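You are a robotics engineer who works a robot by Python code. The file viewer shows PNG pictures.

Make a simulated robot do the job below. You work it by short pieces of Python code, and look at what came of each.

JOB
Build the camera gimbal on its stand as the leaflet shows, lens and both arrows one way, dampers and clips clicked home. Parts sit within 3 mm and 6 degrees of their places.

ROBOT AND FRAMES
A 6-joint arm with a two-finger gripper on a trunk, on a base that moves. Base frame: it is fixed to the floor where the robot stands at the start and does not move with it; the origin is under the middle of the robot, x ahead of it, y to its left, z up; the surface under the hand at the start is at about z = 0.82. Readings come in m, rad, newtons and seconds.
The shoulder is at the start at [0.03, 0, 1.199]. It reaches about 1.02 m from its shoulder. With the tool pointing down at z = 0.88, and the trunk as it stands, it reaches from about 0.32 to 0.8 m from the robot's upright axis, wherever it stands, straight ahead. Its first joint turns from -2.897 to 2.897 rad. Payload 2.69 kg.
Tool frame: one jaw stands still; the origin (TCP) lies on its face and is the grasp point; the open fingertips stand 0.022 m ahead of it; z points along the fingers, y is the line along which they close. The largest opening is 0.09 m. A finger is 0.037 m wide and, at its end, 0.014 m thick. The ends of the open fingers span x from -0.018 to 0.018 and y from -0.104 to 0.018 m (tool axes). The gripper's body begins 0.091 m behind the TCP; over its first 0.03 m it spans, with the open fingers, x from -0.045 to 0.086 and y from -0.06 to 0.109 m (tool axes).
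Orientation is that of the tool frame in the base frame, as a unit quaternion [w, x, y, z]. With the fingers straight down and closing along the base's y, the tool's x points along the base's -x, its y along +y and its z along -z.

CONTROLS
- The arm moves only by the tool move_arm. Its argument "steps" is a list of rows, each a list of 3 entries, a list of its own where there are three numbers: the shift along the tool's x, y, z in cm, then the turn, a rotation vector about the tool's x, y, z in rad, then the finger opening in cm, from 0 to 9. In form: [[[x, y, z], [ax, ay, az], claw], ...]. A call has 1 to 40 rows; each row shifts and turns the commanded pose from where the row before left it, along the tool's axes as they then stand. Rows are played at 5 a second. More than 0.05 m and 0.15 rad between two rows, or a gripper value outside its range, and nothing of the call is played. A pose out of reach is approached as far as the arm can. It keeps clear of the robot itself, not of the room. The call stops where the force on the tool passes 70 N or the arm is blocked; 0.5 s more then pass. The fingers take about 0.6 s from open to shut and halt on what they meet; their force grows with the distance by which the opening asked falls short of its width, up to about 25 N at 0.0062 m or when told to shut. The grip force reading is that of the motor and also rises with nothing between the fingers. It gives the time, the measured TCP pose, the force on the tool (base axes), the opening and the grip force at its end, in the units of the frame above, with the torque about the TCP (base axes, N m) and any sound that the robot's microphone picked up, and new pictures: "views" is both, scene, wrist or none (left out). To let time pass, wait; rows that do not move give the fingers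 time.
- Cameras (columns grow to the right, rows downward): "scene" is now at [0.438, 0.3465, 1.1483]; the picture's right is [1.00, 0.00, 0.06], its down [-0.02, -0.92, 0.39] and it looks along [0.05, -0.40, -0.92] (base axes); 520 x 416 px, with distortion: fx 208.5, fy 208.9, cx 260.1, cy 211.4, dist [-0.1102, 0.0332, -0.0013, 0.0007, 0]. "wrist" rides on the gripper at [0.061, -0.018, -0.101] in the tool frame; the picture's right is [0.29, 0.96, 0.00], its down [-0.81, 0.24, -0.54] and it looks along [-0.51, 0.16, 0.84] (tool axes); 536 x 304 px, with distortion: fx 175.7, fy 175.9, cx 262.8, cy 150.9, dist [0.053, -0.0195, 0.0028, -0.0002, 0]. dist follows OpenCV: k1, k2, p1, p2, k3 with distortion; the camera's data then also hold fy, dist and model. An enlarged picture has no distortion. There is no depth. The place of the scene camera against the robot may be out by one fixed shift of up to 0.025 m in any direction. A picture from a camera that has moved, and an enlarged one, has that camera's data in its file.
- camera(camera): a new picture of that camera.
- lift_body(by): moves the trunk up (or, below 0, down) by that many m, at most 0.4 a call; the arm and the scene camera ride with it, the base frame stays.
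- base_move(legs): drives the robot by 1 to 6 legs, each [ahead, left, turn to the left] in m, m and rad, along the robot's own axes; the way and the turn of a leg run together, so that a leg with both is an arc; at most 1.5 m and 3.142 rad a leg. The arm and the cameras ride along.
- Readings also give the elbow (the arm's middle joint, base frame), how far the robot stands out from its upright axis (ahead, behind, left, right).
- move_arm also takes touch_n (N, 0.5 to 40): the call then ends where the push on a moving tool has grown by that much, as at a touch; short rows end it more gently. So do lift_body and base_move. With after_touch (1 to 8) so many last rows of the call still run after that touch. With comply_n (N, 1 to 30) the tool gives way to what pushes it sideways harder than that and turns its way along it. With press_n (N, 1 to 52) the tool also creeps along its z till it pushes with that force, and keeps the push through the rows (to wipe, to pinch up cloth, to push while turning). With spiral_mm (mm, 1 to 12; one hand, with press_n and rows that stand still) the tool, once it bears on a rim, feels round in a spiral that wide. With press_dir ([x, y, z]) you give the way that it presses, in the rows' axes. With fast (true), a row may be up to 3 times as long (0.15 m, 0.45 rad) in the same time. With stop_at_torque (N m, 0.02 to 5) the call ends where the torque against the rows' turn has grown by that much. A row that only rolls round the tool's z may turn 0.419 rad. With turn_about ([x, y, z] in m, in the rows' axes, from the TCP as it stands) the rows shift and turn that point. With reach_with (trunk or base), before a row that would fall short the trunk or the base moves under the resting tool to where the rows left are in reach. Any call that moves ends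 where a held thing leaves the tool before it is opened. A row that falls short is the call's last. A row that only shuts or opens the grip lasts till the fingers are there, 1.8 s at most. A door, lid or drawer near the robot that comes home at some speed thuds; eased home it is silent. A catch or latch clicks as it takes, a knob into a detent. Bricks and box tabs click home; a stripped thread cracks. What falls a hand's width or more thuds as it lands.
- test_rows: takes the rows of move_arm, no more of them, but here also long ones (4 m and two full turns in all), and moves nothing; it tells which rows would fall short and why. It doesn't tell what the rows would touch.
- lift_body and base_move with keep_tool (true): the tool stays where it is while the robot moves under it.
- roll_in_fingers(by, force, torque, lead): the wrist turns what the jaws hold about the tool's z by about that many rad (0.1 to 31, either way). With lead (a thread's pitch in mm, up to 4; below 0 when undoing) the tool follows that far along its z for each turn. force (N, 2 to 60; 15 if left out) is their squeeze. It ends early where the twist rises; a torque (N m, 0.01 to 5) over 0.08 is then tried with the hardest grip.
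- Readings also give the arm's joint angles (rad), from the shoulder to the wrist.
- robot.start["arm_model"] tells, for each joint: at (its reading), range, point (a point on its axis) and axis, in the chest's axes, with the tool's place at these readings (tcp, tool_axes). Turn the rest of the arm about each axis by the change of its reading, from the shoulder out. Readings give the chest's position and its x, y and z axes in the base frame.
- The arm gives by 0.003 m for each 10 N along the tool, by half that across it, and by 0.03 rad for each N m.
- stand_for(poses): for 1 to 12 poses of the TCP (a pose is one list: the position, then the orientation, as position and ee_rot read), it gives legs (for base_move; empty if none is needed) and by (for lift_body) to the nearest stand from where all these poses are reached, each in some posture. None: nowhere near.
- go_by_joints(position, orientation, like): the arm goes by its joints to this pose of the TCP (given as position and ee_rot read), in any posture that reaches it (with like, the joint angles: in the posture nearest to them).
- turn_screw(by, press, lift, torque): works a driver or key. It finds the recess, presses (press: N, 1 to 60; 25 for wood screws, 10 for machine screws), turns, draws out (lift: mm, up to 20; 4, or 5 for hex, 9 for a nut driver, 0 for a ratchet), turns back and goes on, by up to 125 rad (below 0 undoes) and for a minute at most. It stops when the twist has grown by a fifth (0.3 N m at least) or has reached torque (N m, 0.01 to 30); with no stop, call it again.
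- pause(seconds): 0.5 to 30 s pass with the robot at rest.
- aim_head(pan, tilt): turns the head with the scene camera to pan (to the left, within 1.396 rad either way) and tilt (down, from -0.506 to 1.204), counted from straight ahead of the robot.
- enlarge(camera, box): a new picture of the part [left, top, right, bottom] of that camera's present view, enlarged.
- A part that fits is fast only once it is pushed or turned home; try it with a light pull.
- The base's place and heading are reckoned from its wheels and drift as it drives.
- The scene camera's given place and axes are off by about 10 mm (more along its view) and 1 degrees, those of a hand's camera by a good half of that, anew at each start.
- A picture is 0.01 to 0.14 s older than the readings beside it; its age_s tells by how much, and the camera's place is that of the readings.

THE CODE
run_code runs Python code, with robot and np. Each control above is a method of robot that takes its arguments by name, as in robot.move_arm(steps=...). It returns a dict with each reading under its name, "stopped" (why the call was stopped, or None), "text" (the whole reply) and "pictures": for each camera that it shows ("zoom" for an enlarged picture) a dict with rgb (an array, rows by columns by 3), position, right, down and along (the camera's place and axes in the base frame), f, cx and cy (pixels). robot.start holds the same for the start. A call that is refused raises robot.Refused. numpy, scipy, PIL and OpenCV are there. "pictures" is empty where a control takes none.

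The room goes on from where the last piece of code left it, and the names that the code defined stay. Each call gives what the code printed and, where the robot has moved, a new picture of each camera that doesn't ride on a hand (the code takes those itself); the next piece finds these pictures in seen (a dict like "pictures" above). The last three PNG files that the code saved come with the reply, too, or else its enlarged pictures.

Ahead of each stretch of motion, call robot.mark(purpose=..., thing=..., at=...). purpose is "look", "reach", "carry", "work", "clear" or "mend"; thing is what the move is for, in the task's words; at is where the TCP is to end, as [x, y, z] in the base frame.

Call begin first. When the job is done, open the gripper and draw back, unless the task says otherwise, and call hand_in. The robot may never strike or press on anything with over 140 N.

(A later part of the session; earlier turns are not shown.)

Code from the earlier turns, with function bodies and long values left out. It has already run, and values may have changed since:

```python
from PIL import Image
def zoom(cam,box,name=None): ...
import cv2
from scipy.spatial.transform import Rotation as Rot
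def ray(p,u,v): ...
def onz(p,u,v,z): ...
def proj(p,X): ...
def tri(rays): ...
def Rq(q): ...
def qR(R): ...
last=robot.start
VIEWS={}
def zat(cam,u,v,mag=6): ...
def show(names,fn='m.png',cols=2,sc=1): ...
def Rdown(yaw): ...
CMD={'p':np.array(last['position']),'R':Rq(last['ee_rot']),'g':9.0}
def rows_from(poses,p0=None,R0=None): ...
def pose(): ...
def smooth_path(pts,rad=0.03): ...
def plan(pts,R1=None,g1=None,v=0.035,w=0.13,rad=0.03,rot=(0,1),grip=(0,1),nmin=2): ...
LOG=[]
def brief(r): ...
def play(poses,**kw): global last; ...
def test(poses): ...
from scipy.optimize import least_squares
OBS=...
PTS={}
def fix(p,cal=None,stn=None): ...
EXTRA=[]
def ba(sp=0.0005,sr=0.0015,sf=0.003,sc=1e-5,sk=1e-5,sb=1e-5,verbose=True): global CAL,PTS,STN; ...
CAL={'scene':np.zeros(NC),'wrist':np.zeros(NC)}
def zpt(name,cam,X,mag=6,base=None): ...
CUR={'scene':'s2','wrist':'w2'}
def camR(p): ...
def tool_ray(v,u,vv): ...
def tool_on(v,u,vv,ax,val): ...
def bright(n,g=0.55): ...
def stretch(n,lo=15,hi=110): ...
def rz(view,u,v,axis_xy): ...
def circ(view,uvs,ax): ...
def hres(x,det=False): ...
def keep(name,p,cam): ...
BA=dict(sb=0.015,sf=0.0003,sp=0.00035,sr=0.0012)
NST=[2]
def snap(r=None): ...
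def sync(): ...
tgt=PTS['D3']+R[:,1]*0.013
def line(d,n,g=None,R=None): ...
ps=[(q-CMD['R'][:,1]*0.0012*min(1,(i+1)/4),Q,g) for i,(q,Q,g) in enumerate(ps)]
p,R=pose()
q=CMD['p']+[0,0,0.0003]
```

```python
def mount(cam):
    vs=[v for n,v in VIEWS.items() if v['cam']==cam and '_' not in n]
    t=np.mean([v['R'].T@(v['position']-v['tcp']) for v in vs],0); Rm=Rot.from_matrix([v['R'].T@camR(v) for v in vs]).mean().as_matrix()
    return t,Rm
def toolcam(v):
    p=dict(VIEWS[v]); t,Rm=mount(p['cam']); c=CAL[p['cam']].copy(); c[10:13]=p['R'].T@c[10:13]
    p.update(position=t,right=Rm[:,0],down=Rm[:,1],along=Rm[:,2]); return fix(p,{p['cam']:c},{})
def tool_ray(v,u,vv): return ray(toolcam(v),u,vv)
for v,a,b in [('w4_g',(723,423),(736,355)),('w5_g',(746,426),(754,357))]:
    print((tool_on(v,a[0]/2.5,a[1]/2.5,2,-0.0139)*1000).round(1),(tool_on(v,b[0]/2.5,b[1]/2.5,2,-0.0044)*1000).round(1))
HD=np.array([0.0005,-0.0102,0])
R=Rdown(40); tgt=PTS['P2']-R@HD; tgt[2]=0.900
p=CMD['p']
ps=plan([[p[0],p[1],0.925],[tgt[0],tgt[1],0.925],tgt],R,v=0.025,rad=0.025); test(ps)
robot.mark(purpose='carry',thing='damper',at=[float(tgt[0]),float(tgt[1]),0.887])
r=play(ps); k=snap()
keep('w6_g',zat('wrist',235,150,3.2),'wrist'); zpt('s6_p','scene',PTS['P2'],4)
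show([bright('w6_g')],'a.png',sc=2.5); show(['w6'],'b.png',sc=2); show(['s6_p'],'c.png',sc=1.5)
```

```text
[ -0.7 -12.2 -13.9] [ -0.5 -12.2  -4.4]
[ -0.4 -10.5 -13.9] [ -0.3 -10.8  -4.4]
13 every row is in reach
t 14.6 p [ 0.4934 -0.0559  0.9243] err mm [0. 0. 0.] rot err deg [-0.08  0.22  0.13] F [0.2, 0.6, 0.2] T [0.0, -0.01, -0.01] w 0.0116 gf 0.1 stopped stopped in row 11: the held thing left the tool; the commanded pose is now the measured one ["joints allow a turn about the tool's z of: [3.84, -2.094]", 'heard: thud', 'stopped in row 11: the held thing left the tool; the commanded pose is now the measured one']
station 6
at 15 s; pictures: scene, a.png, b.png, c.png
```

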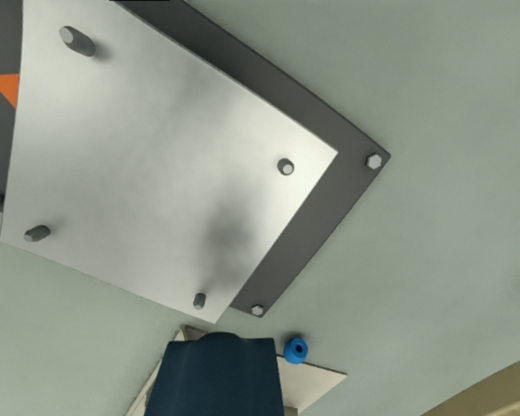

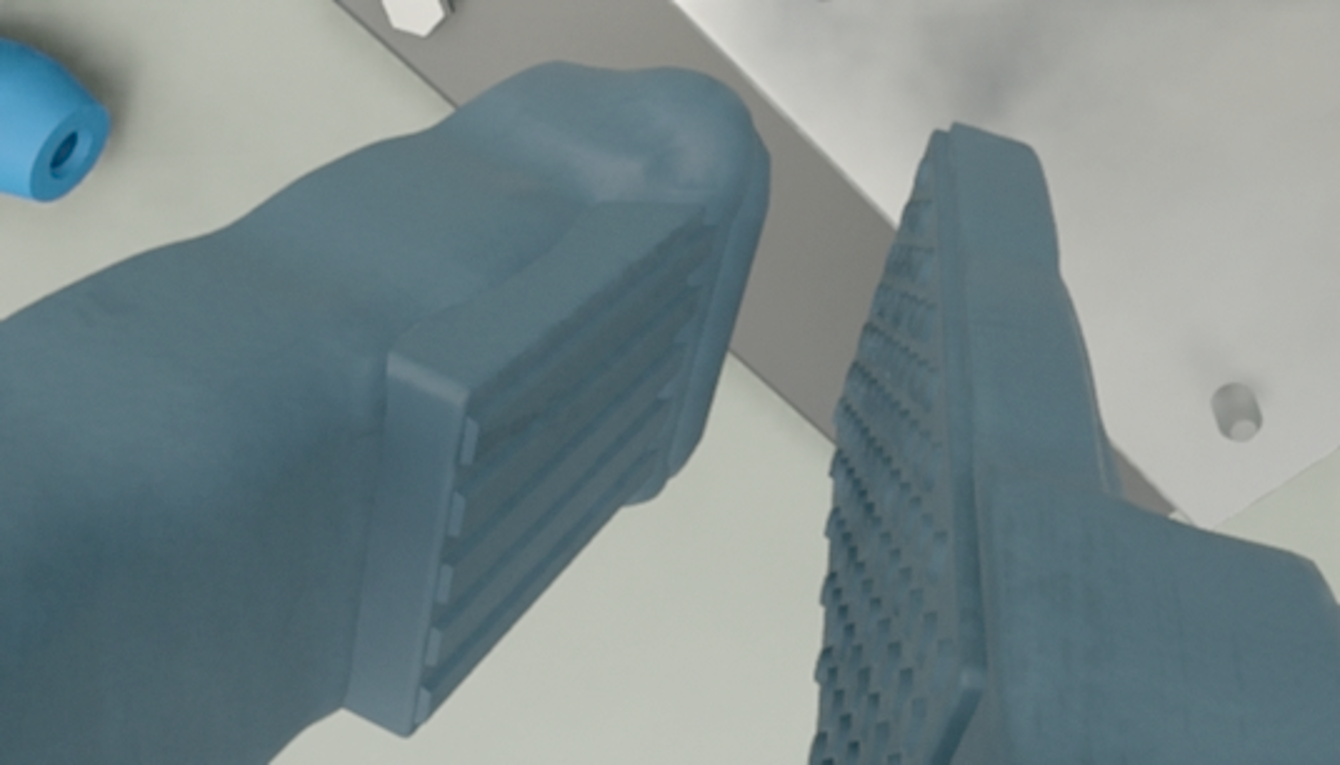

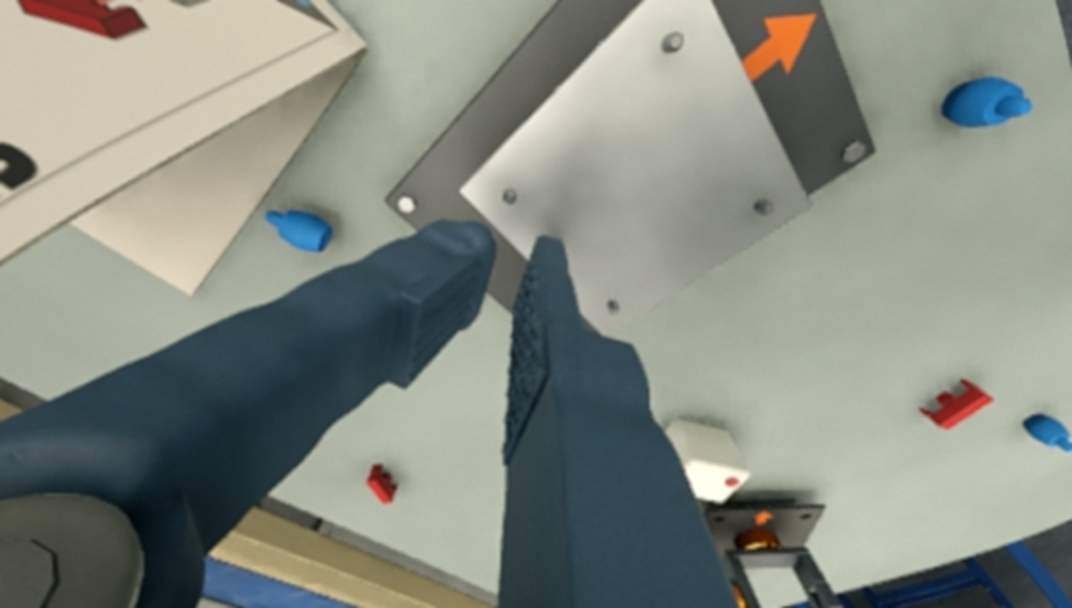

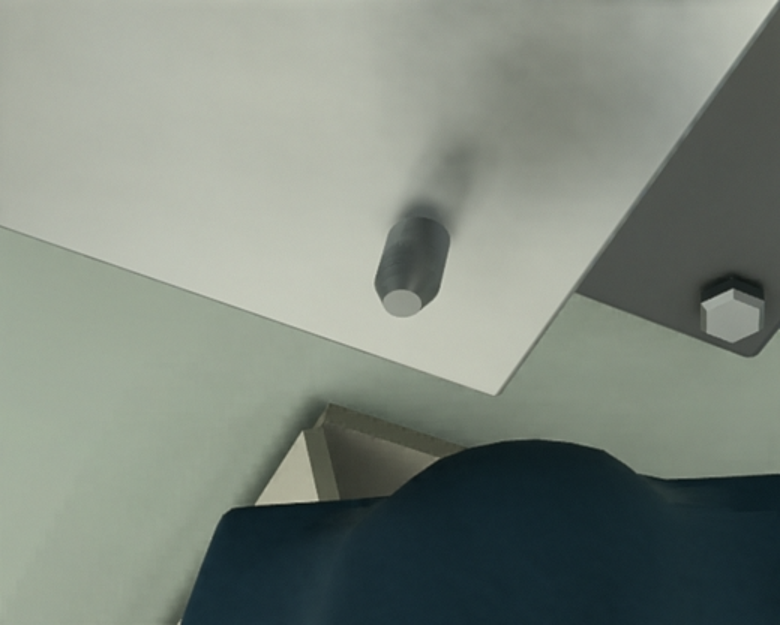

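```python
sync()
keep('w6_d3',zat('wrist',150,115,6),'wrist'); keep('w6_d4',zat('wrist',492,51,6),'wrist'); keep('s6_d3',zat('scene',296,350,6),'scene'); keep('w6_c1',zat('wrist',485,205,5),'wrist')
show(['w6_d3','w6_d4'],'a.png',sc=2.5,cols=1); show(['s6_d3'],'b.png',sc=2)
for n in ('P1','P2','P3','P4','B1'): zpt('s6_'+n,'scene',PTS[n])
for n in ('P1','P2','P3','P4','B2','B4'): zpt('w6_'+n,'wrist',PTS[n])
from PIL import ImageDraw
def crops(pairs,fn='c.png',h=40,sc=4,cols=5):
    ims=[]
    for v,n in pairs:
        c=proj(fix(v),PTS[n]) if n not in OBS.get(v,{}) else np.array(OBS[v][n]); c0=np.round(c).astype(int)
        im=Image.fromarray(VIEWS[v]['rgb']).crop((c0[0]-h,c0[1]-h,c0[0]+h,c0[1]+h)).resize((2*h*sc,2*h*sc),Image.BICUBIC)
        d=ImageDraw.Draw(im); q=(c-c0+h)*sc; d.line([q[0]-5,q[1],q[0]+5,q[1]],fill='red');d.line([q[0],q[1]-5,q[0],q[1]+5],fill='red'); d.text((3,3),f'{v} {n} {c.round(1)}',fill='yellow')
        ims.append(np.array(im))
    show(ims,fn,cols=cols)
crops([('s6_'+n,n) for n in ('P1','P2','P3','P4','B1')]+[('w6_'+n,n) for n in ('P1','P2','P3','P4','B2','B4')]+[('w6_d4','D4'),('w6_c1','D1'),('s6_P2','W2'),('w6_P2','W2')])
```

```text
at 15 s; pictures: a.png, b.png, c.png
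```

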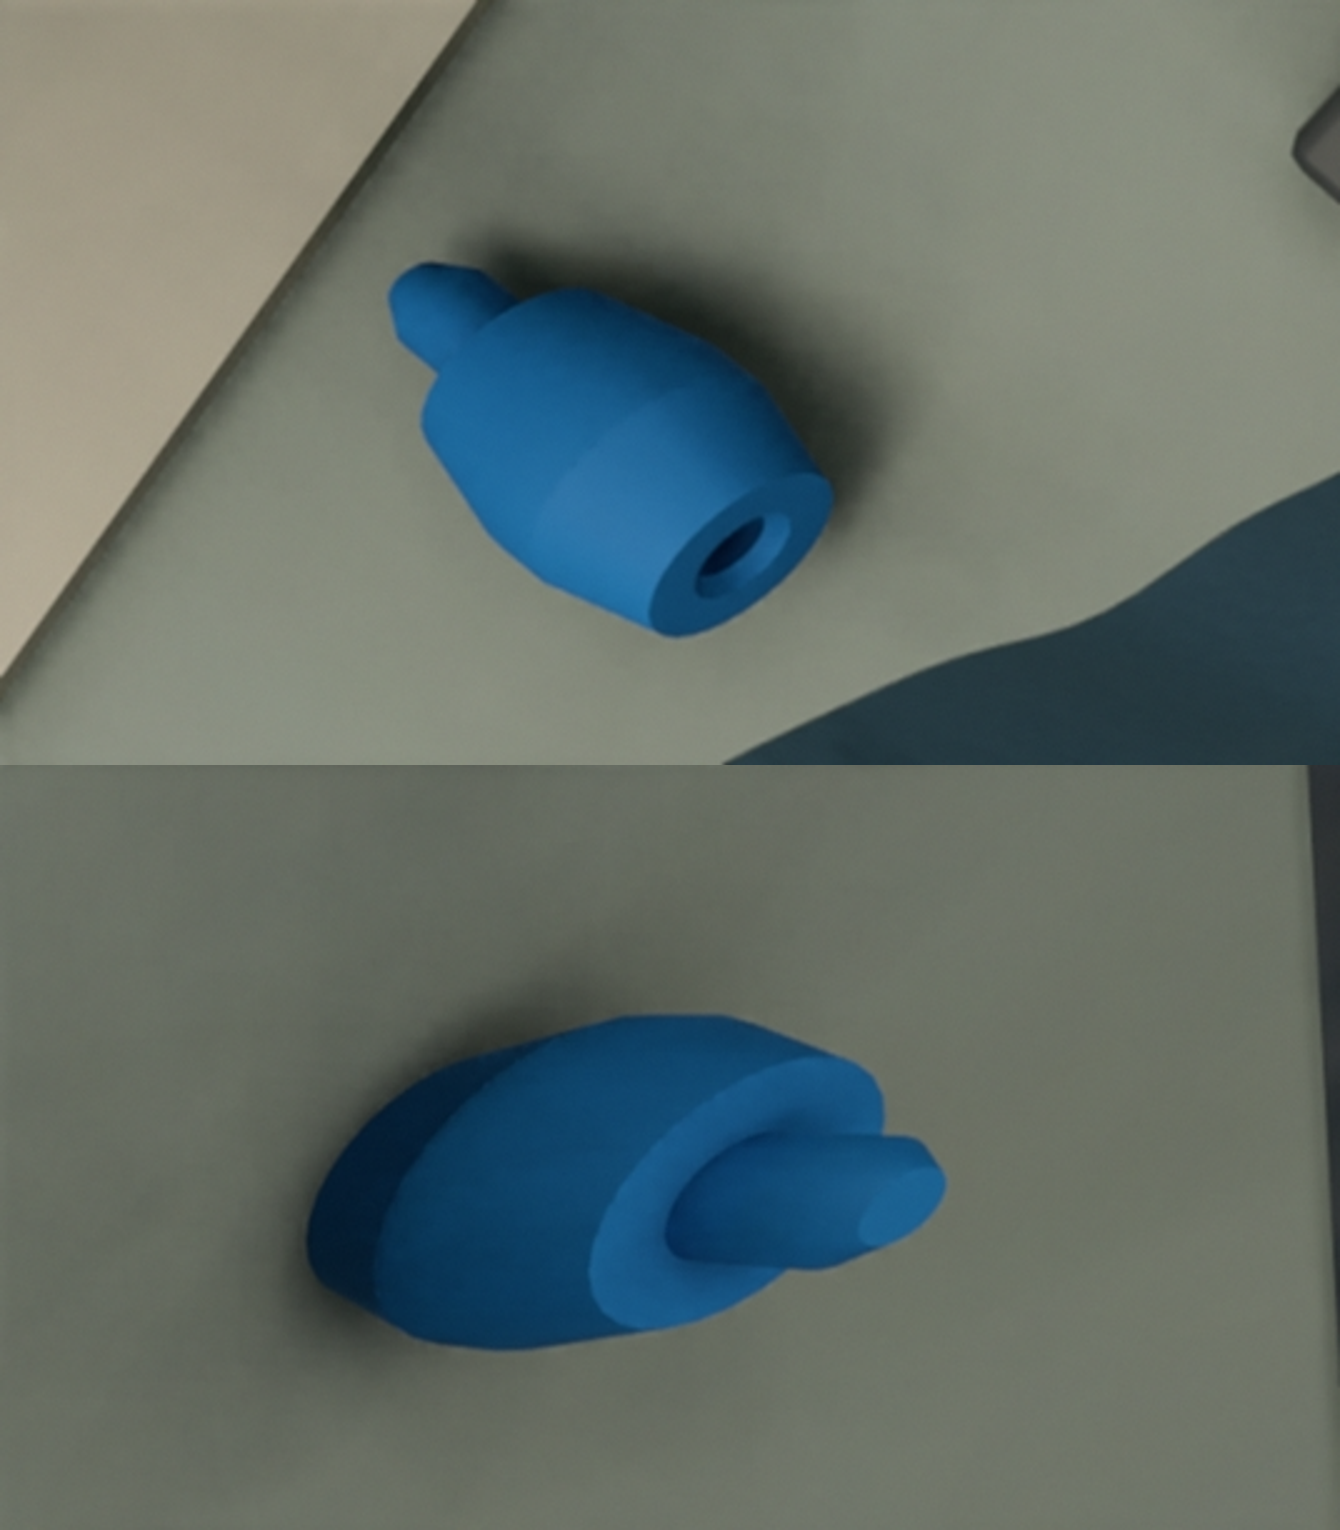

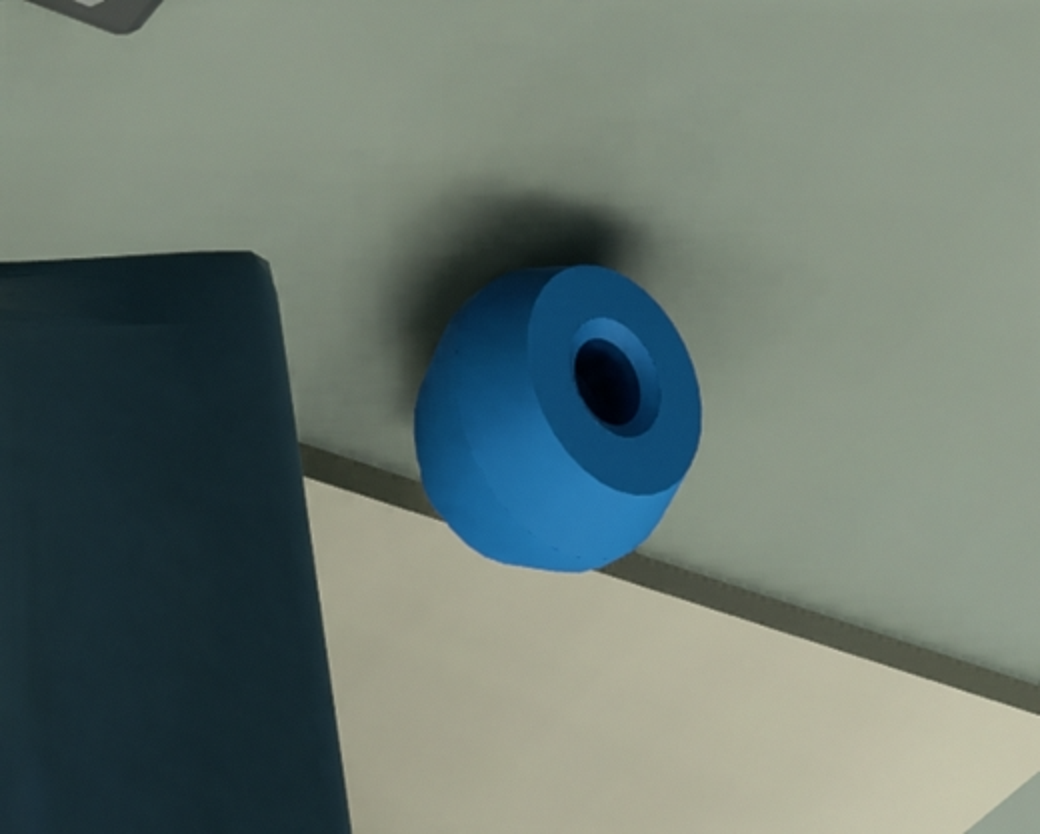

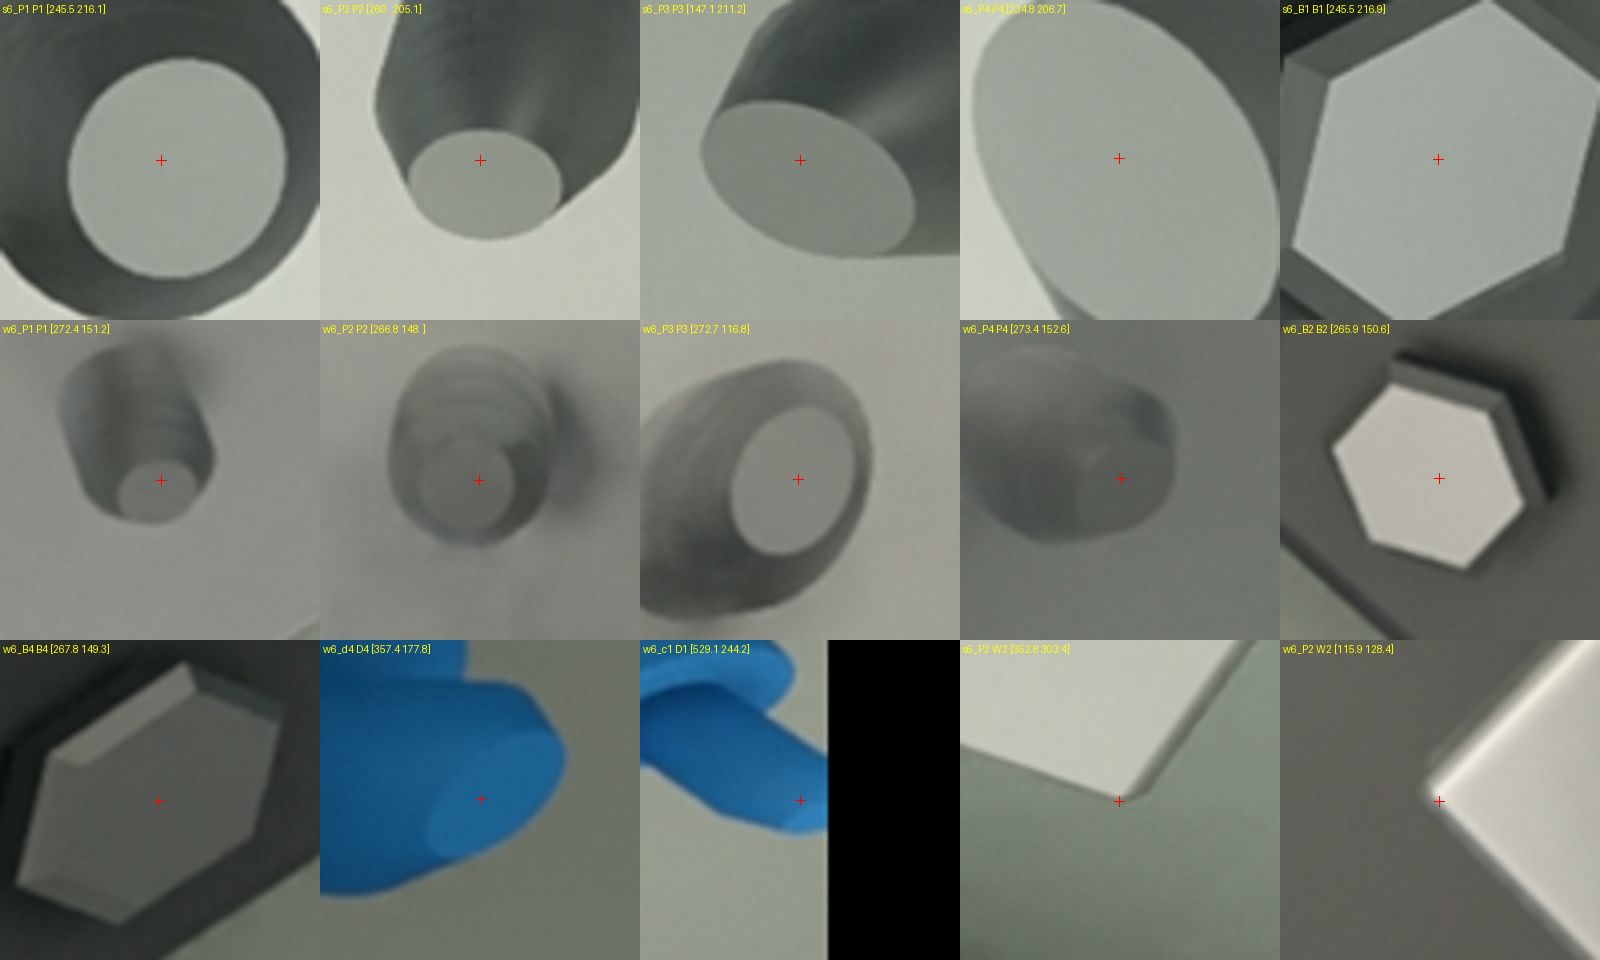

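```python
def addobs(v,n,dx,dy,sc=4):
    c=proj(fix(v),PTS[n]); return (v,n,tuple(c+np.array([dx,dy])/sc))
new=[addobs(*a) for a in [('s6_P1','P1',16,8),('s6_P2','P2',5,25),('s6_P3','P3',8,19),('s6_P4','P4',7,12),('s6_B1','B1',9,5),('w6_P1','P1',-4,11),('w6_P2','P2',-12,4),('w6_P3','P3',-5,1),('w6_P4','P4',1,8),('w6_B2','B2',-11,-2),('w6_B4','B4',6,2),('w6_d4','D4',15,-4),('s6_P2','W2',2,-3),('w6_P2','W2',-3,-8)]]
for v,n,c in new: OBS.setdefault(v,{})[n]=c
OBS['w3_g']=dict(D3=(733/2.5,376/2.5))
ba(**BA)
from scipy.spatial import ConvexHull
from scipy import ndimage as ndi
def blue_contour(v,near=None):
    a=VIEWS[v]['rgb'].astype(float); s=(a[...,2]-a[...,0])/(a[...,2]+a[...,0]+10)
    s=cv2.resize(s,None,fx=4,fy=4,interpolation=cv2.INTER_LINEAR)
    m=(s>0.27).astype(np.uint8); cs,_=cv2.findContours(m,cv2.RETR_EXTERNAL,cv2.CHAIN_APPROX_NONE)
    near=np.array(a.shape[1::-1])/2 if near is None else np.array(near)
    c=max(cs,key=lambda c: cv2.pointPolygonTest(c,(float(near[0]*4),float(near[1]*4)),True)); return (c[::8,0,:]+0.5)/4
TH=np.linspace(0,2*np.pi,48,endpoint=False)
def rings(base,axis,prof):
    a=axis/np.linalg.norm(axis); e1=np.cross(a,[0.3,0.9,0.1]); e1/=np.linalg.norm(e1); e2=np.cross(a,e1)
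    return [base+a*h/1000+r/1000*(np.outer(np.cos(TH),e1)+np.outer(np.sin(TH),e2)) for r,h in prof]
def sdist(p,base,axis,prof,pts):
    R_=rings(base,axis,prof); d=[]
    for grp in (R_[:4],R_[4:]):
        H=ConvexHull(proj(p,np.vstack(grp))); d.append((pts@H.equations[:,:2].T+H.equations[:,2]).max(1))
    return np.minimum(*d)
def mkprof(x): return [(x[0],0),(x[1],x[2]),(x[3],x[4]),(x[5],x[6]),(x[7],x[6]),(x[7],x[8]),(x[9],x[10])]
cs={v:blue_contour(v) for v in ('w6_d3','s6_d3','w6_d4','s2_d3','w2_d3','s1_d4','s0_d4','s1_d3')}
b0=tri([ray(fix('w6_d3'),742/2.5,555/2.5),ray(fix('s6_d3'),617/2,378/2)]);print(b0)
def axv(az,el): return np.array([np.cos(el)*np.cos(az),np.cos(el)*np.sin(az),np.sin(el)])
def f(x):
    prof=mkprof(x); r=[]
    for v in ('w6_d3','s6_d3'): r.append(sdist(fix(v),x[11:14]/1000,axv(x[14]/50,x[15]/50),prof,cs[v]))
    for v in ('w6_d4','s1_d4','s0_d4'): r.append(sdist(fix(v),x[16:19]/1000,np.array([0,0,1.]),prof,cs[v]))
    for v in ('s2_d3','w2_d3','s1_d3'): r.append(sdist(fix(v),x[19:22]/1000,np.array([0,0,1.]),prof,cs[v]))
    return np.concatenate(r)
x0=np.r_[8,10.4,8,10.4,12,8,20,3.8,27.3,2.2,29.5,b0[0]*1000,-1.5*50,-0.25*50,PTS['D4']*1000-[0,0,29.5],PTS['D3']*1000-[0,0,29.5]]
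s=least_squares(f,x0,loss='soft_l1',diff_step=None);print(s.x.round(2),np.degrees(s.x[14:16]/50),np.std(s.fun))
PROF=mkprof(s.x); LB=s.x[11:14]/1000; LA=axv(*(s.x[14:16]/50))
```

```text
cost 46.3 rms 0.65 []
scene [0.6, 1.3, 3.0, 1.1, 14.8, -5.5, 0.0, -0.0, -0.0, -0.0, -6.2, 6.6, -4.5] +- [0.7, 3.3, 7.6, 1.1, 1.1, 1.3, 0.3, 0.0, 0.0, 0.0, 0.6, 0.6, 8.9]
wrist [1.2, 1.4, 1.0, -9.1, -5.2, -6.6, -0.0, -0.0, -0.0, -0.0, 0.0, -0.0, 0.0] +- [0.5, 2.6, 4.0, 1.3, 1.1, 1.2, 0.3, 0.0, 0.0, 0.0, 0.0, 0.0, 0.0]
(0.0, 's') [-0.02  0.11 -0.28  0.4   0.4   0.18]
(0.0, 'w') [ 0.   -0.21  0.09 -0.78 -0.09 -0.76]
(3.5, 's') [-0.01 -0.07  0.3  -0.86  0.02  0.02]
(3.5, 'w') [ 0.04  0.13  0.32  1.25 -0.22  0.27]
(6.2, 's') [ 0.08 -0.04  0.02  0.27 -0.08  0.24]
(6.2, 'w') [ 0.19  0.13 -0.01 -0.09 -0.21  0.27]
(8.0, 'w') [-0.35 -0.31 -0.3   0.06 -0.   -0.07]
(14.6, 's') [-0.06  0.01 -0.04  0.07  0.25 -0.39]
(14.6, 'w') [ 0.12  0.26 -0.11 -0.12 -0.43  0.34]
B1 [524.7  34.1 838.6] [0.5 0.5 4.8]
B2 [545.9 -94.4 838.6] [0.5 0.5 4.8]
B3 [ 368.1 -123.7  838.6] [0.6 0.6 4.8]
B4 [347.1   4.9 838.6] [0.5 0.5 4.8]
D1 [247.4 309.4 856.6] [0.7 0.6 4.8]
D2 [593.7 240.  856.7] [0.5 0.5 4.8]
D3 [598.2  45.6 856.6] [0.4 0.5 4.8]
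D4 [295.5  12.6 856.6] [0.6 0.5 4.8]
GA [462.3 296.8 845.8] [0.5 0.5 4.8]
Ga [414.7 317.1 845. ] [0.5 0.5 4.8]
Gb [507.3 272.2 845. ] [0.5 0.5 4.8]
Gc [459.4 409.9 845. ] [0.6 0.6 4.8]
Gd [552.3 365.  845. ] [0.6 0.6 4.8]
Ha [432.6 323.6 845. ] [0.5 0.5 4.8]
Hb [501.1 290.6 845.1] [0.5 0.5 4.8]
Hc [465.6 391.8 845. ] [0.6 0.6 4.8]
Hd [534.2 358.7 845. ] [0.6 0.6 4.8]
P1 [477.8  -0.9 877.8] [0.5 0.5 4.8]
P2 [490.2 -76.1 877.9] [0.5 0.5 4.8]
P3 [415.  -88.5 877.8] [0.5 0.5 4.8]
P4 [402.6 -13.3 877.8] [0.5 0.5 4.8]
SA [351.6 -60.2 835.9] [0.6 0.5 4.8]
SAl [365.5 -45.  835.9] [0.5 0.5 4.8]
SAr [369.5 -70.5 835.9] [0.6 0.5 4.8]
W1 [490.5  16.5 871. ] [0.5 0.5 4.8]
W2 [507.7 -88.7 870.9] [0.5 0.5 4.8]
W3 [ 402.5 -106.3  871. ] [0.5 0.6 4.8]
W4 [385.2  -0.7 871. ] [0.5 0.5 4.8]
btn [472.2 192.2 868.7] [0.5 0.5 4.8]
(array([ 0.6091, -0.1026,  0.8404]), [np.float64(0.00027752730557204387), np.float64(0.0002775273055719361)])
[   8.11   10.29    7.82   10.25   11.82    7.94   19.91    3.79   26.79
    2.18   29.35  608.85 -102.66  840.45  -62.64  -13.84  295.68   12.56
  827.44  598.23   45.66  827.33] [-71.7852 -15.8566] 0.5595983304350023
at 15 s; pictures: none, as the robot has not moved
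```

```python
keep('w6_t',zat('wrist',230,145,4),'wrist')
show([stretch('w6_t',15,120)],'a.png',sc=3)
J={ 'w1_f2':(90.1,dict(a=(517,397),b=(579,197),c=(386,378),d=(611,743),e=(618,153),f=(638,193),g=(684,437),h=(678,472),i=(654,516),j=(515,757))),
 'w2_f':(34.6,dict(a=(343,338),b=(505,179),c=(272,318),d=(332,632),g=(527,370),i=(468,436),j=(268,621))),
 'w4_g':(32.2,dict(a=(257,296),b=(456,92),c=(170,272),d=(233,655),g=(477,345),h=(455,380),i=(408,420),j=(161,637))),
 'w5_g':(18.7,dict(a=(394,351),b=(613,168),c=(312,321),d=(348,703),g=(620,400),h=(597,436),i=(548,469),j=(279,679))),
 'w6_g':(11.6,dict(a=(468,391),b=(702,206),c=(387,353),d=(410,737),g=(700,437),h=(675,474),i=(620,506),j=(343,708)))}
vs=list(J); ks='abcdghij'
def jr(x,det=False):
    H=np.array([0,x[0],x[1]])/1000; ang=dict(zip(vs,np.radians([x[2],0,x[3],x[4],x[5]]))); P=dict(zip(ks,x[6:].reshape(-1,3)/1000)); r=[]
    for v in vs:
        Q=Rot.from_rotvec([-ang[v],0,0]).as_matrix()
        for k_ in ks:
            if k_ in J[v][1]: r+=list(proj(TC[v],H+Q@(P[k_]-H))*2.5-J[v][1][k_])
    r+=list((P['a']*[-1,1,1]-P['d'])*1000*10)
    return P if det else np.array(r)
TC={v:toolcam(v) for v in vs}
x0=np.r_[-48.6,-89.7,-35,1.5,10,15,np.ravel([[14,-42,-34],[14,-40,-5],[15,-46,-35],[-14,-42,-34],[-12,-37,6],[-14,-38,3],[-12,-39,-7],[-14,-47,-34]])]
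s=least_squares(jr,x0,loss='soft_l1',f_scale=2);print(s.x[:6].round(2),np.std(s.fun))
for k_,X in jr(s.x,True).items(): print(k_,(X*1000).round(1))
an=np.r_[s.x[2],0,s.x[3:6]]; op=np.array([J[v][0] for v in vs]); print(np.diff(op)/np.radians(np.diff(an)))
```

```text
[-49.57 -90.75 -34.98   1.76   9.78  14.38] 2.6017175975429683
a [ 13.8 -41.1 -33.1]
b [ 13.4 -39.4  -2.3]
c [ 13.7 -46.1 -32.6]
d [-13.8 -41.1 -33.1]
g [-12.8 -36.9   7.2]
h [-14.6 -37.4   3.5]
i [-13.7 -39.1  -4.5]
j [-14.2 -46.  -32.7]
[-90.8944 -78.3347 -96.4145 -88.311 ]
at 15 s; pictures: a.png
```

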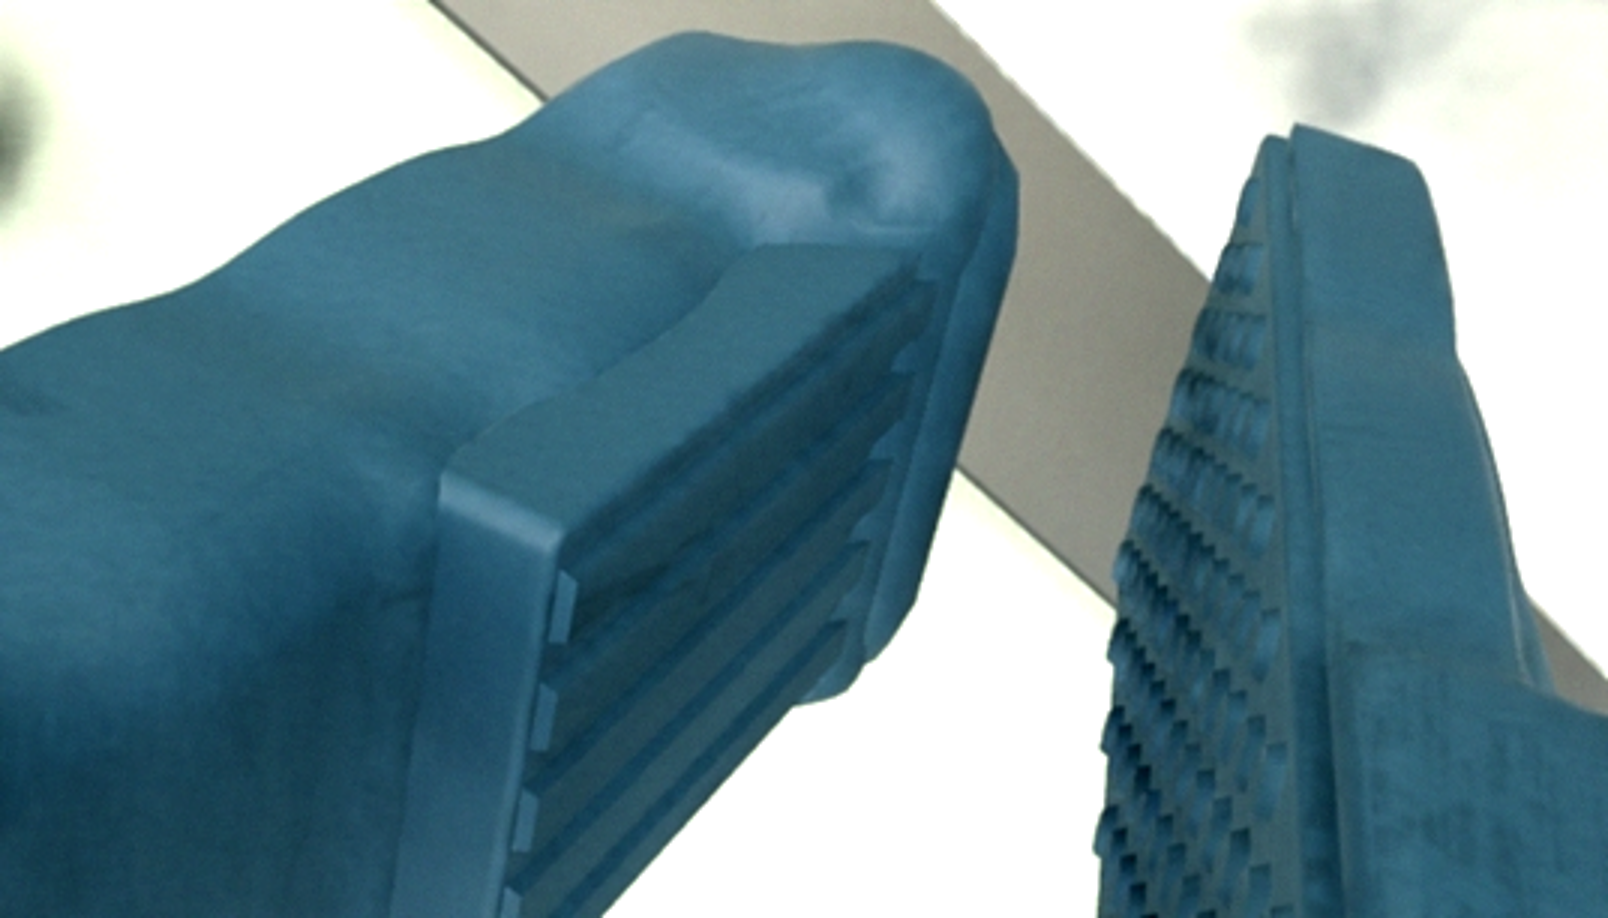

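```python
EXTRA[:]=[lambda cal,stn,pts:(pts['D3'][2]-0.0293-0.8209)/0.0008]
ba(verbose=False,**BA); print({n:PTS[n] for n in ('D2','P2','W2')})
TAB=PTS['D3'][2]-0.0293
def Rt(yaw,th=17,ph=0): return Rdown(yaw)@Rot.from_euler('y',ph,degrees=True).as_matrix()@Rot.from_euler('x',-th,degrees=True).as_matrix()
FT=np.array([0,-0.001,0.022])   # inner edge of the fixed fingertip
def damper_grasp(D,yaw,th=17,gap=0.0,clear=0.0):
    R=Rt(yaw,th); Y=Rdown(yaw)[:,1]; t=np.tan(np.radians(th))
    off=max(0.0103+(0.012-clear)*t,0.008+(0.020-clear)*t)+gap
    tip=np.array([D[0],D[1],D[2]-0.0293+clear])+Y*off
    return tip-R@FT,R
g,R=damper_grasp(PTS['D2'],5,gap=0.0012); print(g)
hov=g-R[:,2]*0.040
p=CMD['p']
ps=plan([[p[0]+0.02,p[1]+0.05,0.945],g-R[:,2]*0.10,hov],R,2.6,rad=0.04,rot=(0,0.8),grip=(0.1,0.6)); test(ps)
robot.mark(purpose='reach',thing='damper',at=[float(a) for a in g])
r=play(ps); k=snap()
zpt('w7_D2','wrist',PTS['D2']); zpt('s7_D2','scene',PTS['D2']); zpt('w7_btn','wrist',PTS['btn']); zpt('w7_Gd','wrist',PTS['Gd']); zpt('s7_B1','scene',PTS['B1'])
show(['w7'],'a.png',sc=2); crops([('w7_D2','D2'),('s7_D2','D2'),('w7_Gd','Gd'),('w7_Gd','Hd'),('s7_B1','B1')])
```

```text
cost 47.2 rms 0.65 []
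scene [0.4, 0.5, 4.7, 1.1, 14.8, -5.5, 0.0, -0.0, -0.0, -0.0, -6.3, 6.6, -8.8] +- [0.7, 3.3, 7.5, 1.1, 1.1, 1.3, 0.3, 0.0, 0.0, 0.0, 0.6, 0.6, 8.2]
wrist [1.2, -1.9, 6.2, -9.1, -5.2, -6.7, -0.0, -0.0, -0.0, -0.0, 0.0, -0.0, -0.0] +- [0.5, 0.6, 0.8, 1.3, 1.1, 1.2, 0.3, 0.0, 0.0, 0.0, 0.0, 0.0, 0.0]
(0.0, 's') [-0.01  0.12 -0.27  0.42  0.4   0.18]
(0.0, 'w') [ 0.01 -0.2   0.09 -0.73 -0.1  -0.75]
(3.5, 's') [-0.01 -0.07  0.3  -0.88  0.02  0.01]
(3.5, 'w') [ 0.03  0.12  0.32  1.23 -0.22  0.26]
(6.2, 's') [ 0.08 -0.04  0.02  0.27 -0.08  0.25]
(6.2, 'w') [ 0.17  0.1  -0.02 -0.09 -0.21  0.28]
(8.0, 'w') [-0.35 -0.29 -0.29  0.04  0.02 -0.07]
(14.6, 's') [-0.05  0.01 -0.05  0.06  0.26 -0.4 ]
(14.6, 'w') [ 0.14  0.26 -0.12 -0.1  -0.47  0.33]
{'D2': array([0.5937, 0.24  , 0.8504]), 'P2': array([ 0.4902, -0.0762,  0.8716]), 'W2': array([ 0.5077, -0.0888,  0.8647])}
[0.5929 0.2498 0.8424]
13 every row is in reach
t 19.0 p [0.5957 0.2375 0.88  ] err mm [ 1.8231 -0.6462 -0.6865] rot err deg [-0.3  -0.04 -0.13] F [-0.1, 0.3, 0.0] T [0.01, 0.01, -0.01] w 0.0247 gf 0.0 stopped None ["joints allow a turn about the tool's z of: [3.142, -2.618]"]
station 7
at 19 s; pictures: scene, a.png, c.png
```

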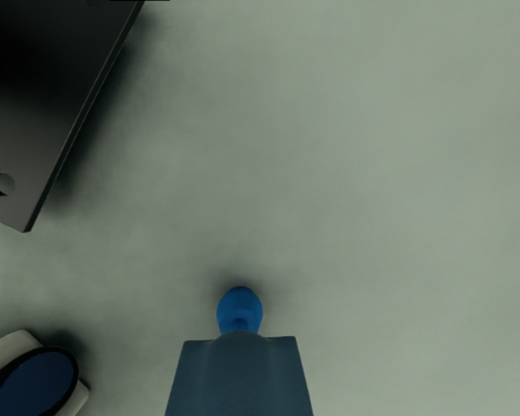

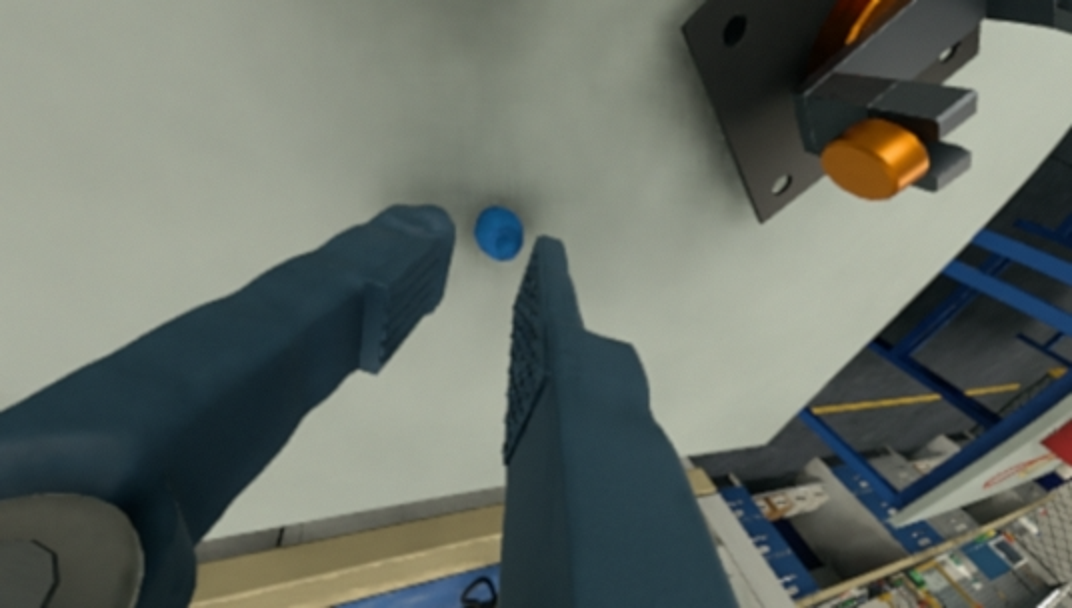

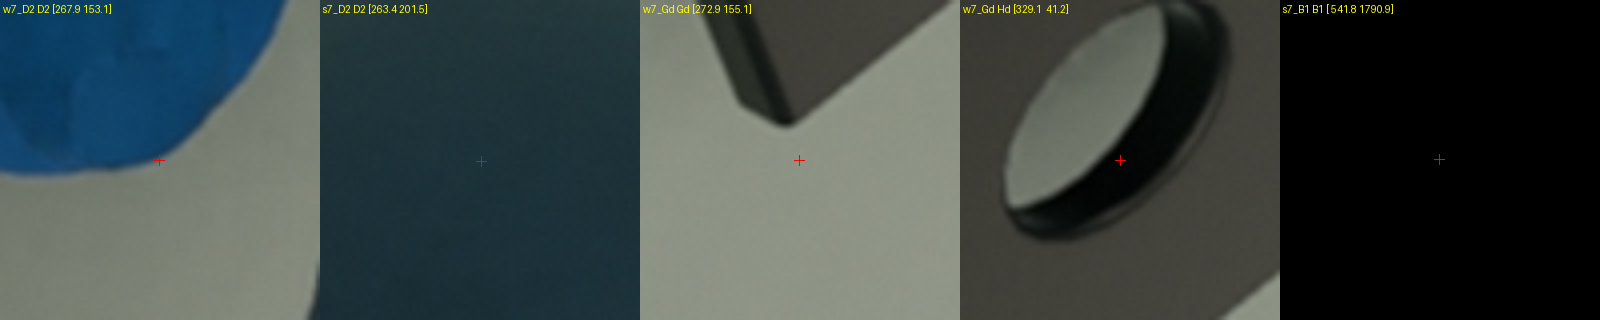

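```python
print(LOG[-1])
def tcp_est():
    P=[np.array(last['position'])];Rs=[Rq(last['ee_rot'])]
    for c in ('scene','wrist'):
        t,Rm=mount(c); v=VIEWS[CUR[c]]; R=camR(v)@Rm.T; Rs.append(R)
    R=Rot.from_matrix(Rs).mean().as_matrix()
    for c in ('scene','wrist'):
        t,Rm=mount(c); v=VIEWS[CUR[c]]; P.append(v['position']-R@t)
    return np.mean(P,0),R,np.array(P)
print(tcp_est())
zpt('w7_Gb','wrist',PTS['Gb']); zpt('s7_Gb','scene',PTS['Gb']); keep('w7_y',zat('wrist',445,70,4),'wrist'); keep('s7_d',zat('scene',240,310,6),'scene');keep('s7_cam',zat('scene',45,372,4),'scene')
show(['w7_D2','w7_Gb','w7_Gd','w7_y'],'a.png',sc=1.5); show(['s7_Gb','s7_d','s7_cam'],'b.png',cols=3)
```

```text
time: 19.0
position: [0.5957, 0.2375, 0.88]
ee_rot: [-0.006, -0.042, 0.988, 0.145]
force: [-0.1, 0.3, 0.0]
torque: [0.01, 0.01, -0.01]
gripper_width: 0.0247
grip_force: 0.0
joint angles: [-0.288, 0.949, 0.0, 1.613, 0.539, 0.583, -0.251]
elbow: [0.3688, 0.1025, 1.4045]
joints allow a turn about the tool's z of: [3.142, -2.618]
trunk travel left (down, up): [-0.267, 0.273]
robot x, y, heading: [-0.0008, 0.0057, 0.0]
stands out: [0.656, 0.27, 0.316, 0.27]
chest position: [0.0045, 0.0003, 1.1977]
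chest axes: [[1.0, 0.0, -0.0036], [0.0, 1.0, -0.001], [0.0036, 0.001, 1.0]]
head pan, tilt: [-0.059, 0.405]
(array([0.595 , 0.2374, 0.8797]), array([[-0.9964, -0.0816, -0.0243],
       [-0.0852,  0.9541,  0.2872],
       [-0.0002,  0.2882, -0.9576]]), array([[0.5957, 0.2375, 0.88  ],
       [0.595 , 0.2378, 0.8799],
       [0.5944, 0.237 , 0.8792]]))
at 19 s; pictures: a.png, b.png
```

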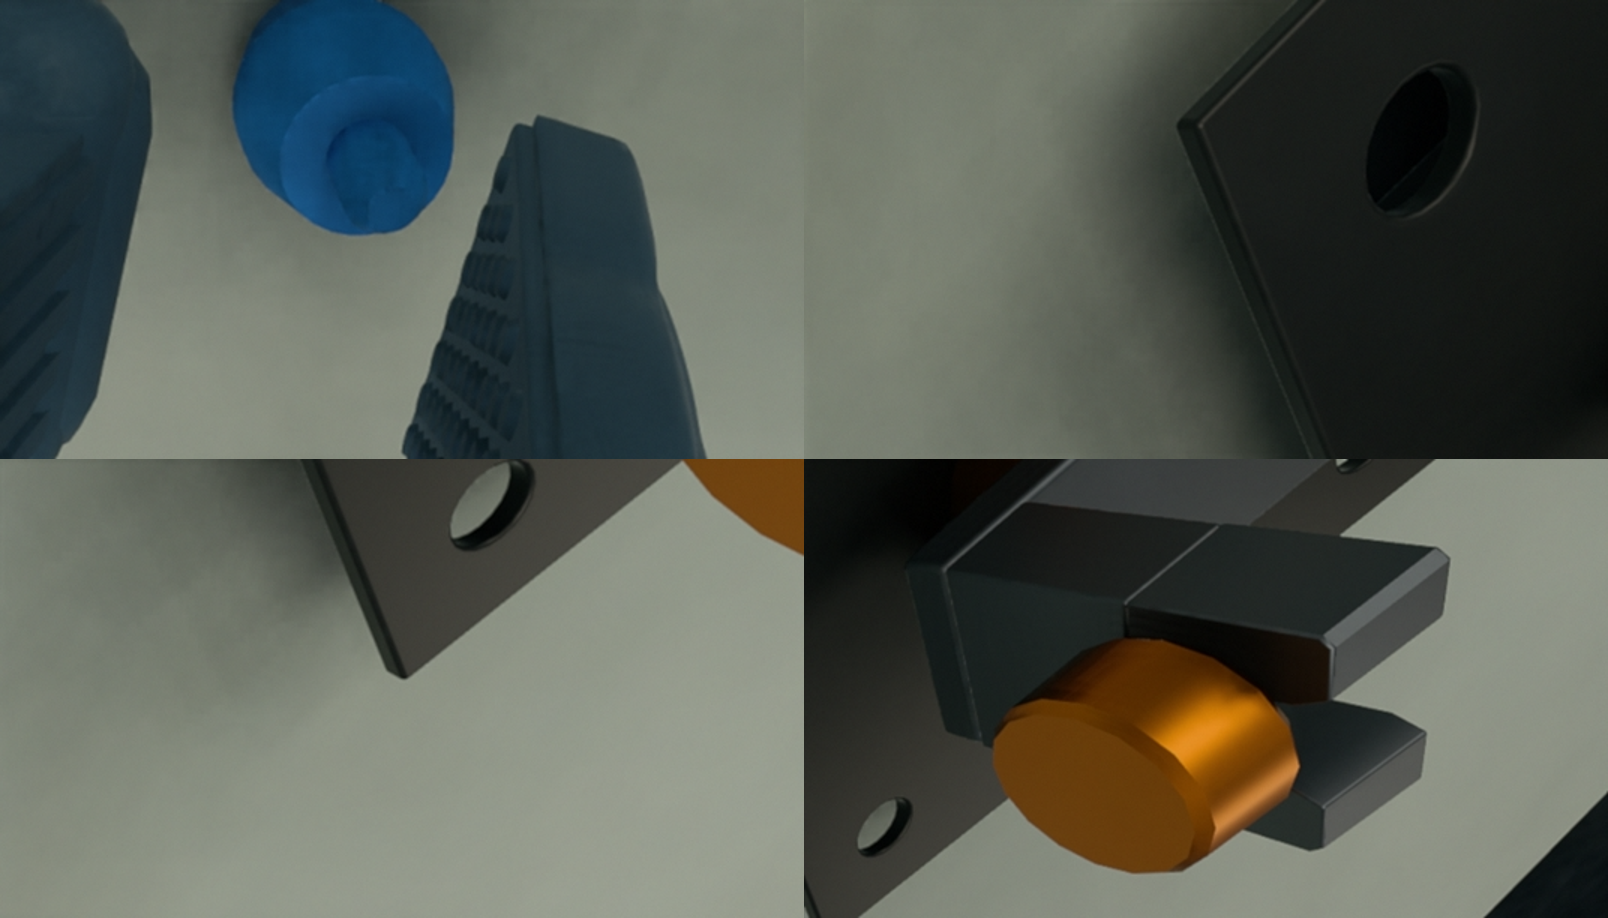

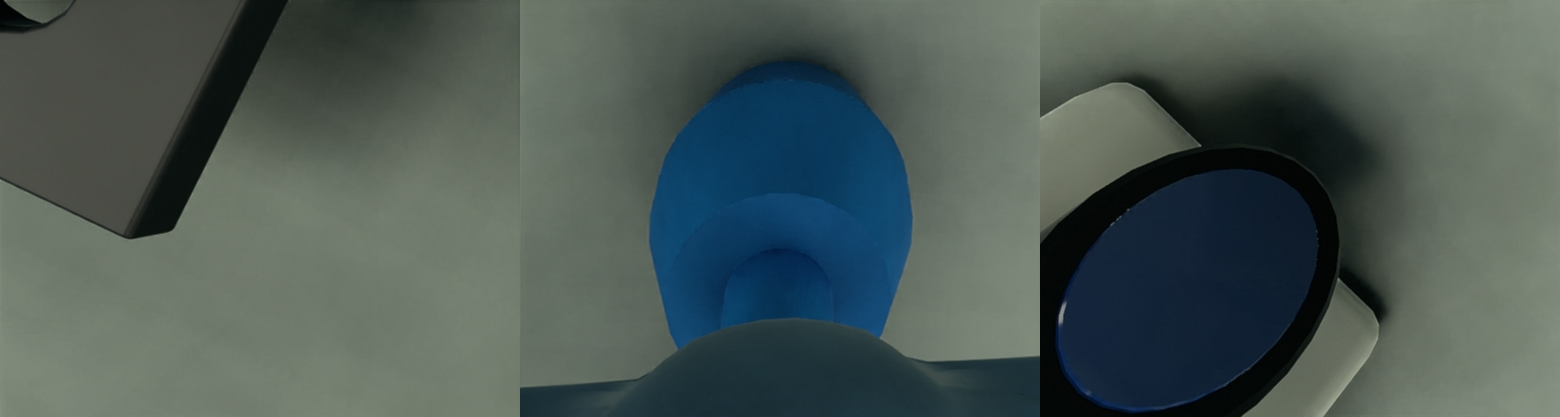

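```python
MOUNT={c:mount(c) for c in ('scene','wrist')}
def mount(c): return MOUNT[c]
FUSED={}
def fuse(k):
    w,s_=VIEWS['w%d'%k],VIEWS['s%d'%k]
    R=Rot.from_matrix([w['R']]+[camR(v)@MOUNT[v['cam']][1].T for v in (w,s_)]).mean().as_matrix()
    p=np.mean([w['tcp']]+[v['position']-R@MOUNT[v['cam']][0] for v in (w,s_)],0)
    FUSED[w['t'][0]]=(p,R)
def applyf(v):
    if v['t'][0] in FUSED:
        p,R=FUSED[v['t'][0]]; t,Rm=MOUNT[v['cam']]; Rc=R@Rm
        v.update(tcp=p,R=R,position=p+R@t,right=Rc[:,0],down=Rc[:,1],along=Rc[:,2]); v['t']=(v['t'][0],'f')
for k in range(8): fuse(k)
for v in VIEWS.values(): applyf(v)
def keep(name,p,cam):
    p=dict(p); p['cam']=cam; p['tcp']=np.array(last['position']); p['R']=Rq(last['ee_rot']); p['t']=(last['time'],cam[0]); p['open']=last['gripper_width']
    applyf(p); VIEWS[name]=p; return p
def snap(r=None):
    NST[0]+=1; k=NST[0]; FUSED.pop(last['time'],None)
    for c in ('scene','wrist'):
        keep(c[0]+str(k),robot.camera(camera=c)['pictures'][c],c); CUR[c]=c[0]+str(k)
    fuse(k); [applyf(VIEWS[n]) for n in CUR.values()]
    p,R=FUSED[last['time']]
    print('station',k,'fused',p,'err',((p-CMD['p'])*1000).round(1),np.degrees(Rot.from_matrix(R@CMD['R'].T).as_rotvec()).round(2)); return k
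def pose(): return FUSED.get(last['time']) or (np.array(last['position']),Rq(last['ee_rot']))
OBS.update({'w7_D2':dict(D2=(393/1.5,210/1.5)),'w7_Gb':dict(Gb=((1196-804)/1.5,123/1.5),Hb=((1423-804)/1.5,140/1.5)),'w7_Gd':dict(Gd=(406/1.5,(680-459)/1.5),Hd=(492.5/1.5,(504-459)/1.5)),'s7_Gb':dict(Gb=(128,239))})
STN={}; BA=dict(sb=0.015,sf=0.0003,sp=0.00025,sr=0.0008)
EXTRA[:]=[]; ba(verbose=False,**BA); print({n:PTS[n] for n in ('D2','D3','P2','W2')})
EXTRA[:]=[lambda cal,stn,pts:(pts['D3'][2]-0.0293-0.8209)/0.0008]; ba(verbose=False,**BA); print({n:PTS[n] for n in ('D2','D3','P2','W2')})
```

```text
cost 62.5 rms 0.72 []
scene [0.3, -1.5, 11.5, 2.1, 14.1, -5.0, 0.1, -0.0, -0.0, -0.0, -7.1, 7.5, -2.8] +- [0.3, 0.5, 1.2, 0.8, 0.9, 1.1, 0.3, 0.0, 0.0, 0.0, 0.1, 0.1, 0.5]
wrist [1.7, -2.1, 7.4, -7.3, -6.4, -7.3, -0.1, -0.0, -0.0, -0.0, 0.0, -0.0, 0.0] +- [0.4, 0.7, 1.1, 0.8, 0.8, 1.0, 0.3, 0.0, 0.0, 0.0, 0.0, 0.0, 0.0]
(0.0, 'f') [ 0.05 -0.11 -0.   -0.49 -0.24  0.05]
(3.5, 'f') [-0.07  0.04  0.49  0.49 -0.68  0.32]
(6.2, 'f') [-0.06 -0.11  0.17 -0.22  0.02  0.03]
(8.0, 'f') [-0.27 -0.19 -0.21  0.02  0.01 -0.04]
(14.6, 'f') [ 0.3   0.29 -0.53 -0.17  0.23 -0.11]
(19.0, 'f') [ 0.05  0.08  0.08 -0.2   0.2  -0.17]
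{'D2': array([0.5932, 0.24  , 0.8491]), 'D3': array([0.5976, 0.0459, 0.8491]), 'P2': array([ 0.4893, -0.0757,  0.8708]), 'W2': array([ 0.5068, -0.0882,  0.8638])}
cost 62.8 rms 0.72 []
scene [0.3, -1.2, 10.9, 2.0, 14.1, -4.8, 0.1, -0.0, -0.0, -0.0, -7.1, 7.5, -2.8] +- [0.3, 0.4, 0.8, 0.8, 0.9, 1.0, 0.3, 0.0, 0.0, 0.0, 0.1, 0.1, 0.5]
wrist [1.8, -1.7, 6.8, -7.3, -6.5, -7.1, -0.1, -0.0, -0.0, -0.0, 0.0, -0.0, 0.0] +- [0.3, 0.5, 0.6, 0.8, 0.8, 1.0, 0.3, 0.0, 0.0, 0.0, 0.0, 0.0, 0.0]
(0.0, 'f') [ 0.08 -0.16 -0.03 -0.53 -0.3   0.06]
(3.5, 'f') [-0.1   0.02  0.49  0.47 -0.64  0.32]
(6.2, 'f') [-0.06 -0.14  0.19 -0.24  0.03  0.03]
(8.0, 'f') [-0.26 -0.2  -0.21  0.02  0.01 -0.04]
(14.6, 'f') [ 0.29  0.3  -0.51 -0.16  0.27 -0.1 ]
(19.0, 'f') [ 0.05  0.17  0.1  -0.15  0.2  -0.2 ]
{'D2': array([0.5931, 0.2399, 0.8499]), 'D3': array([0.5976, 0.0459, 0.8499]), 'P2': array([ 0.4892, -0.0756,  0.8715]), 'W2': array([ 0.5067, -0.0882,  0.8646])}
at 19 s; pictures: none, as the robot has not moved
```

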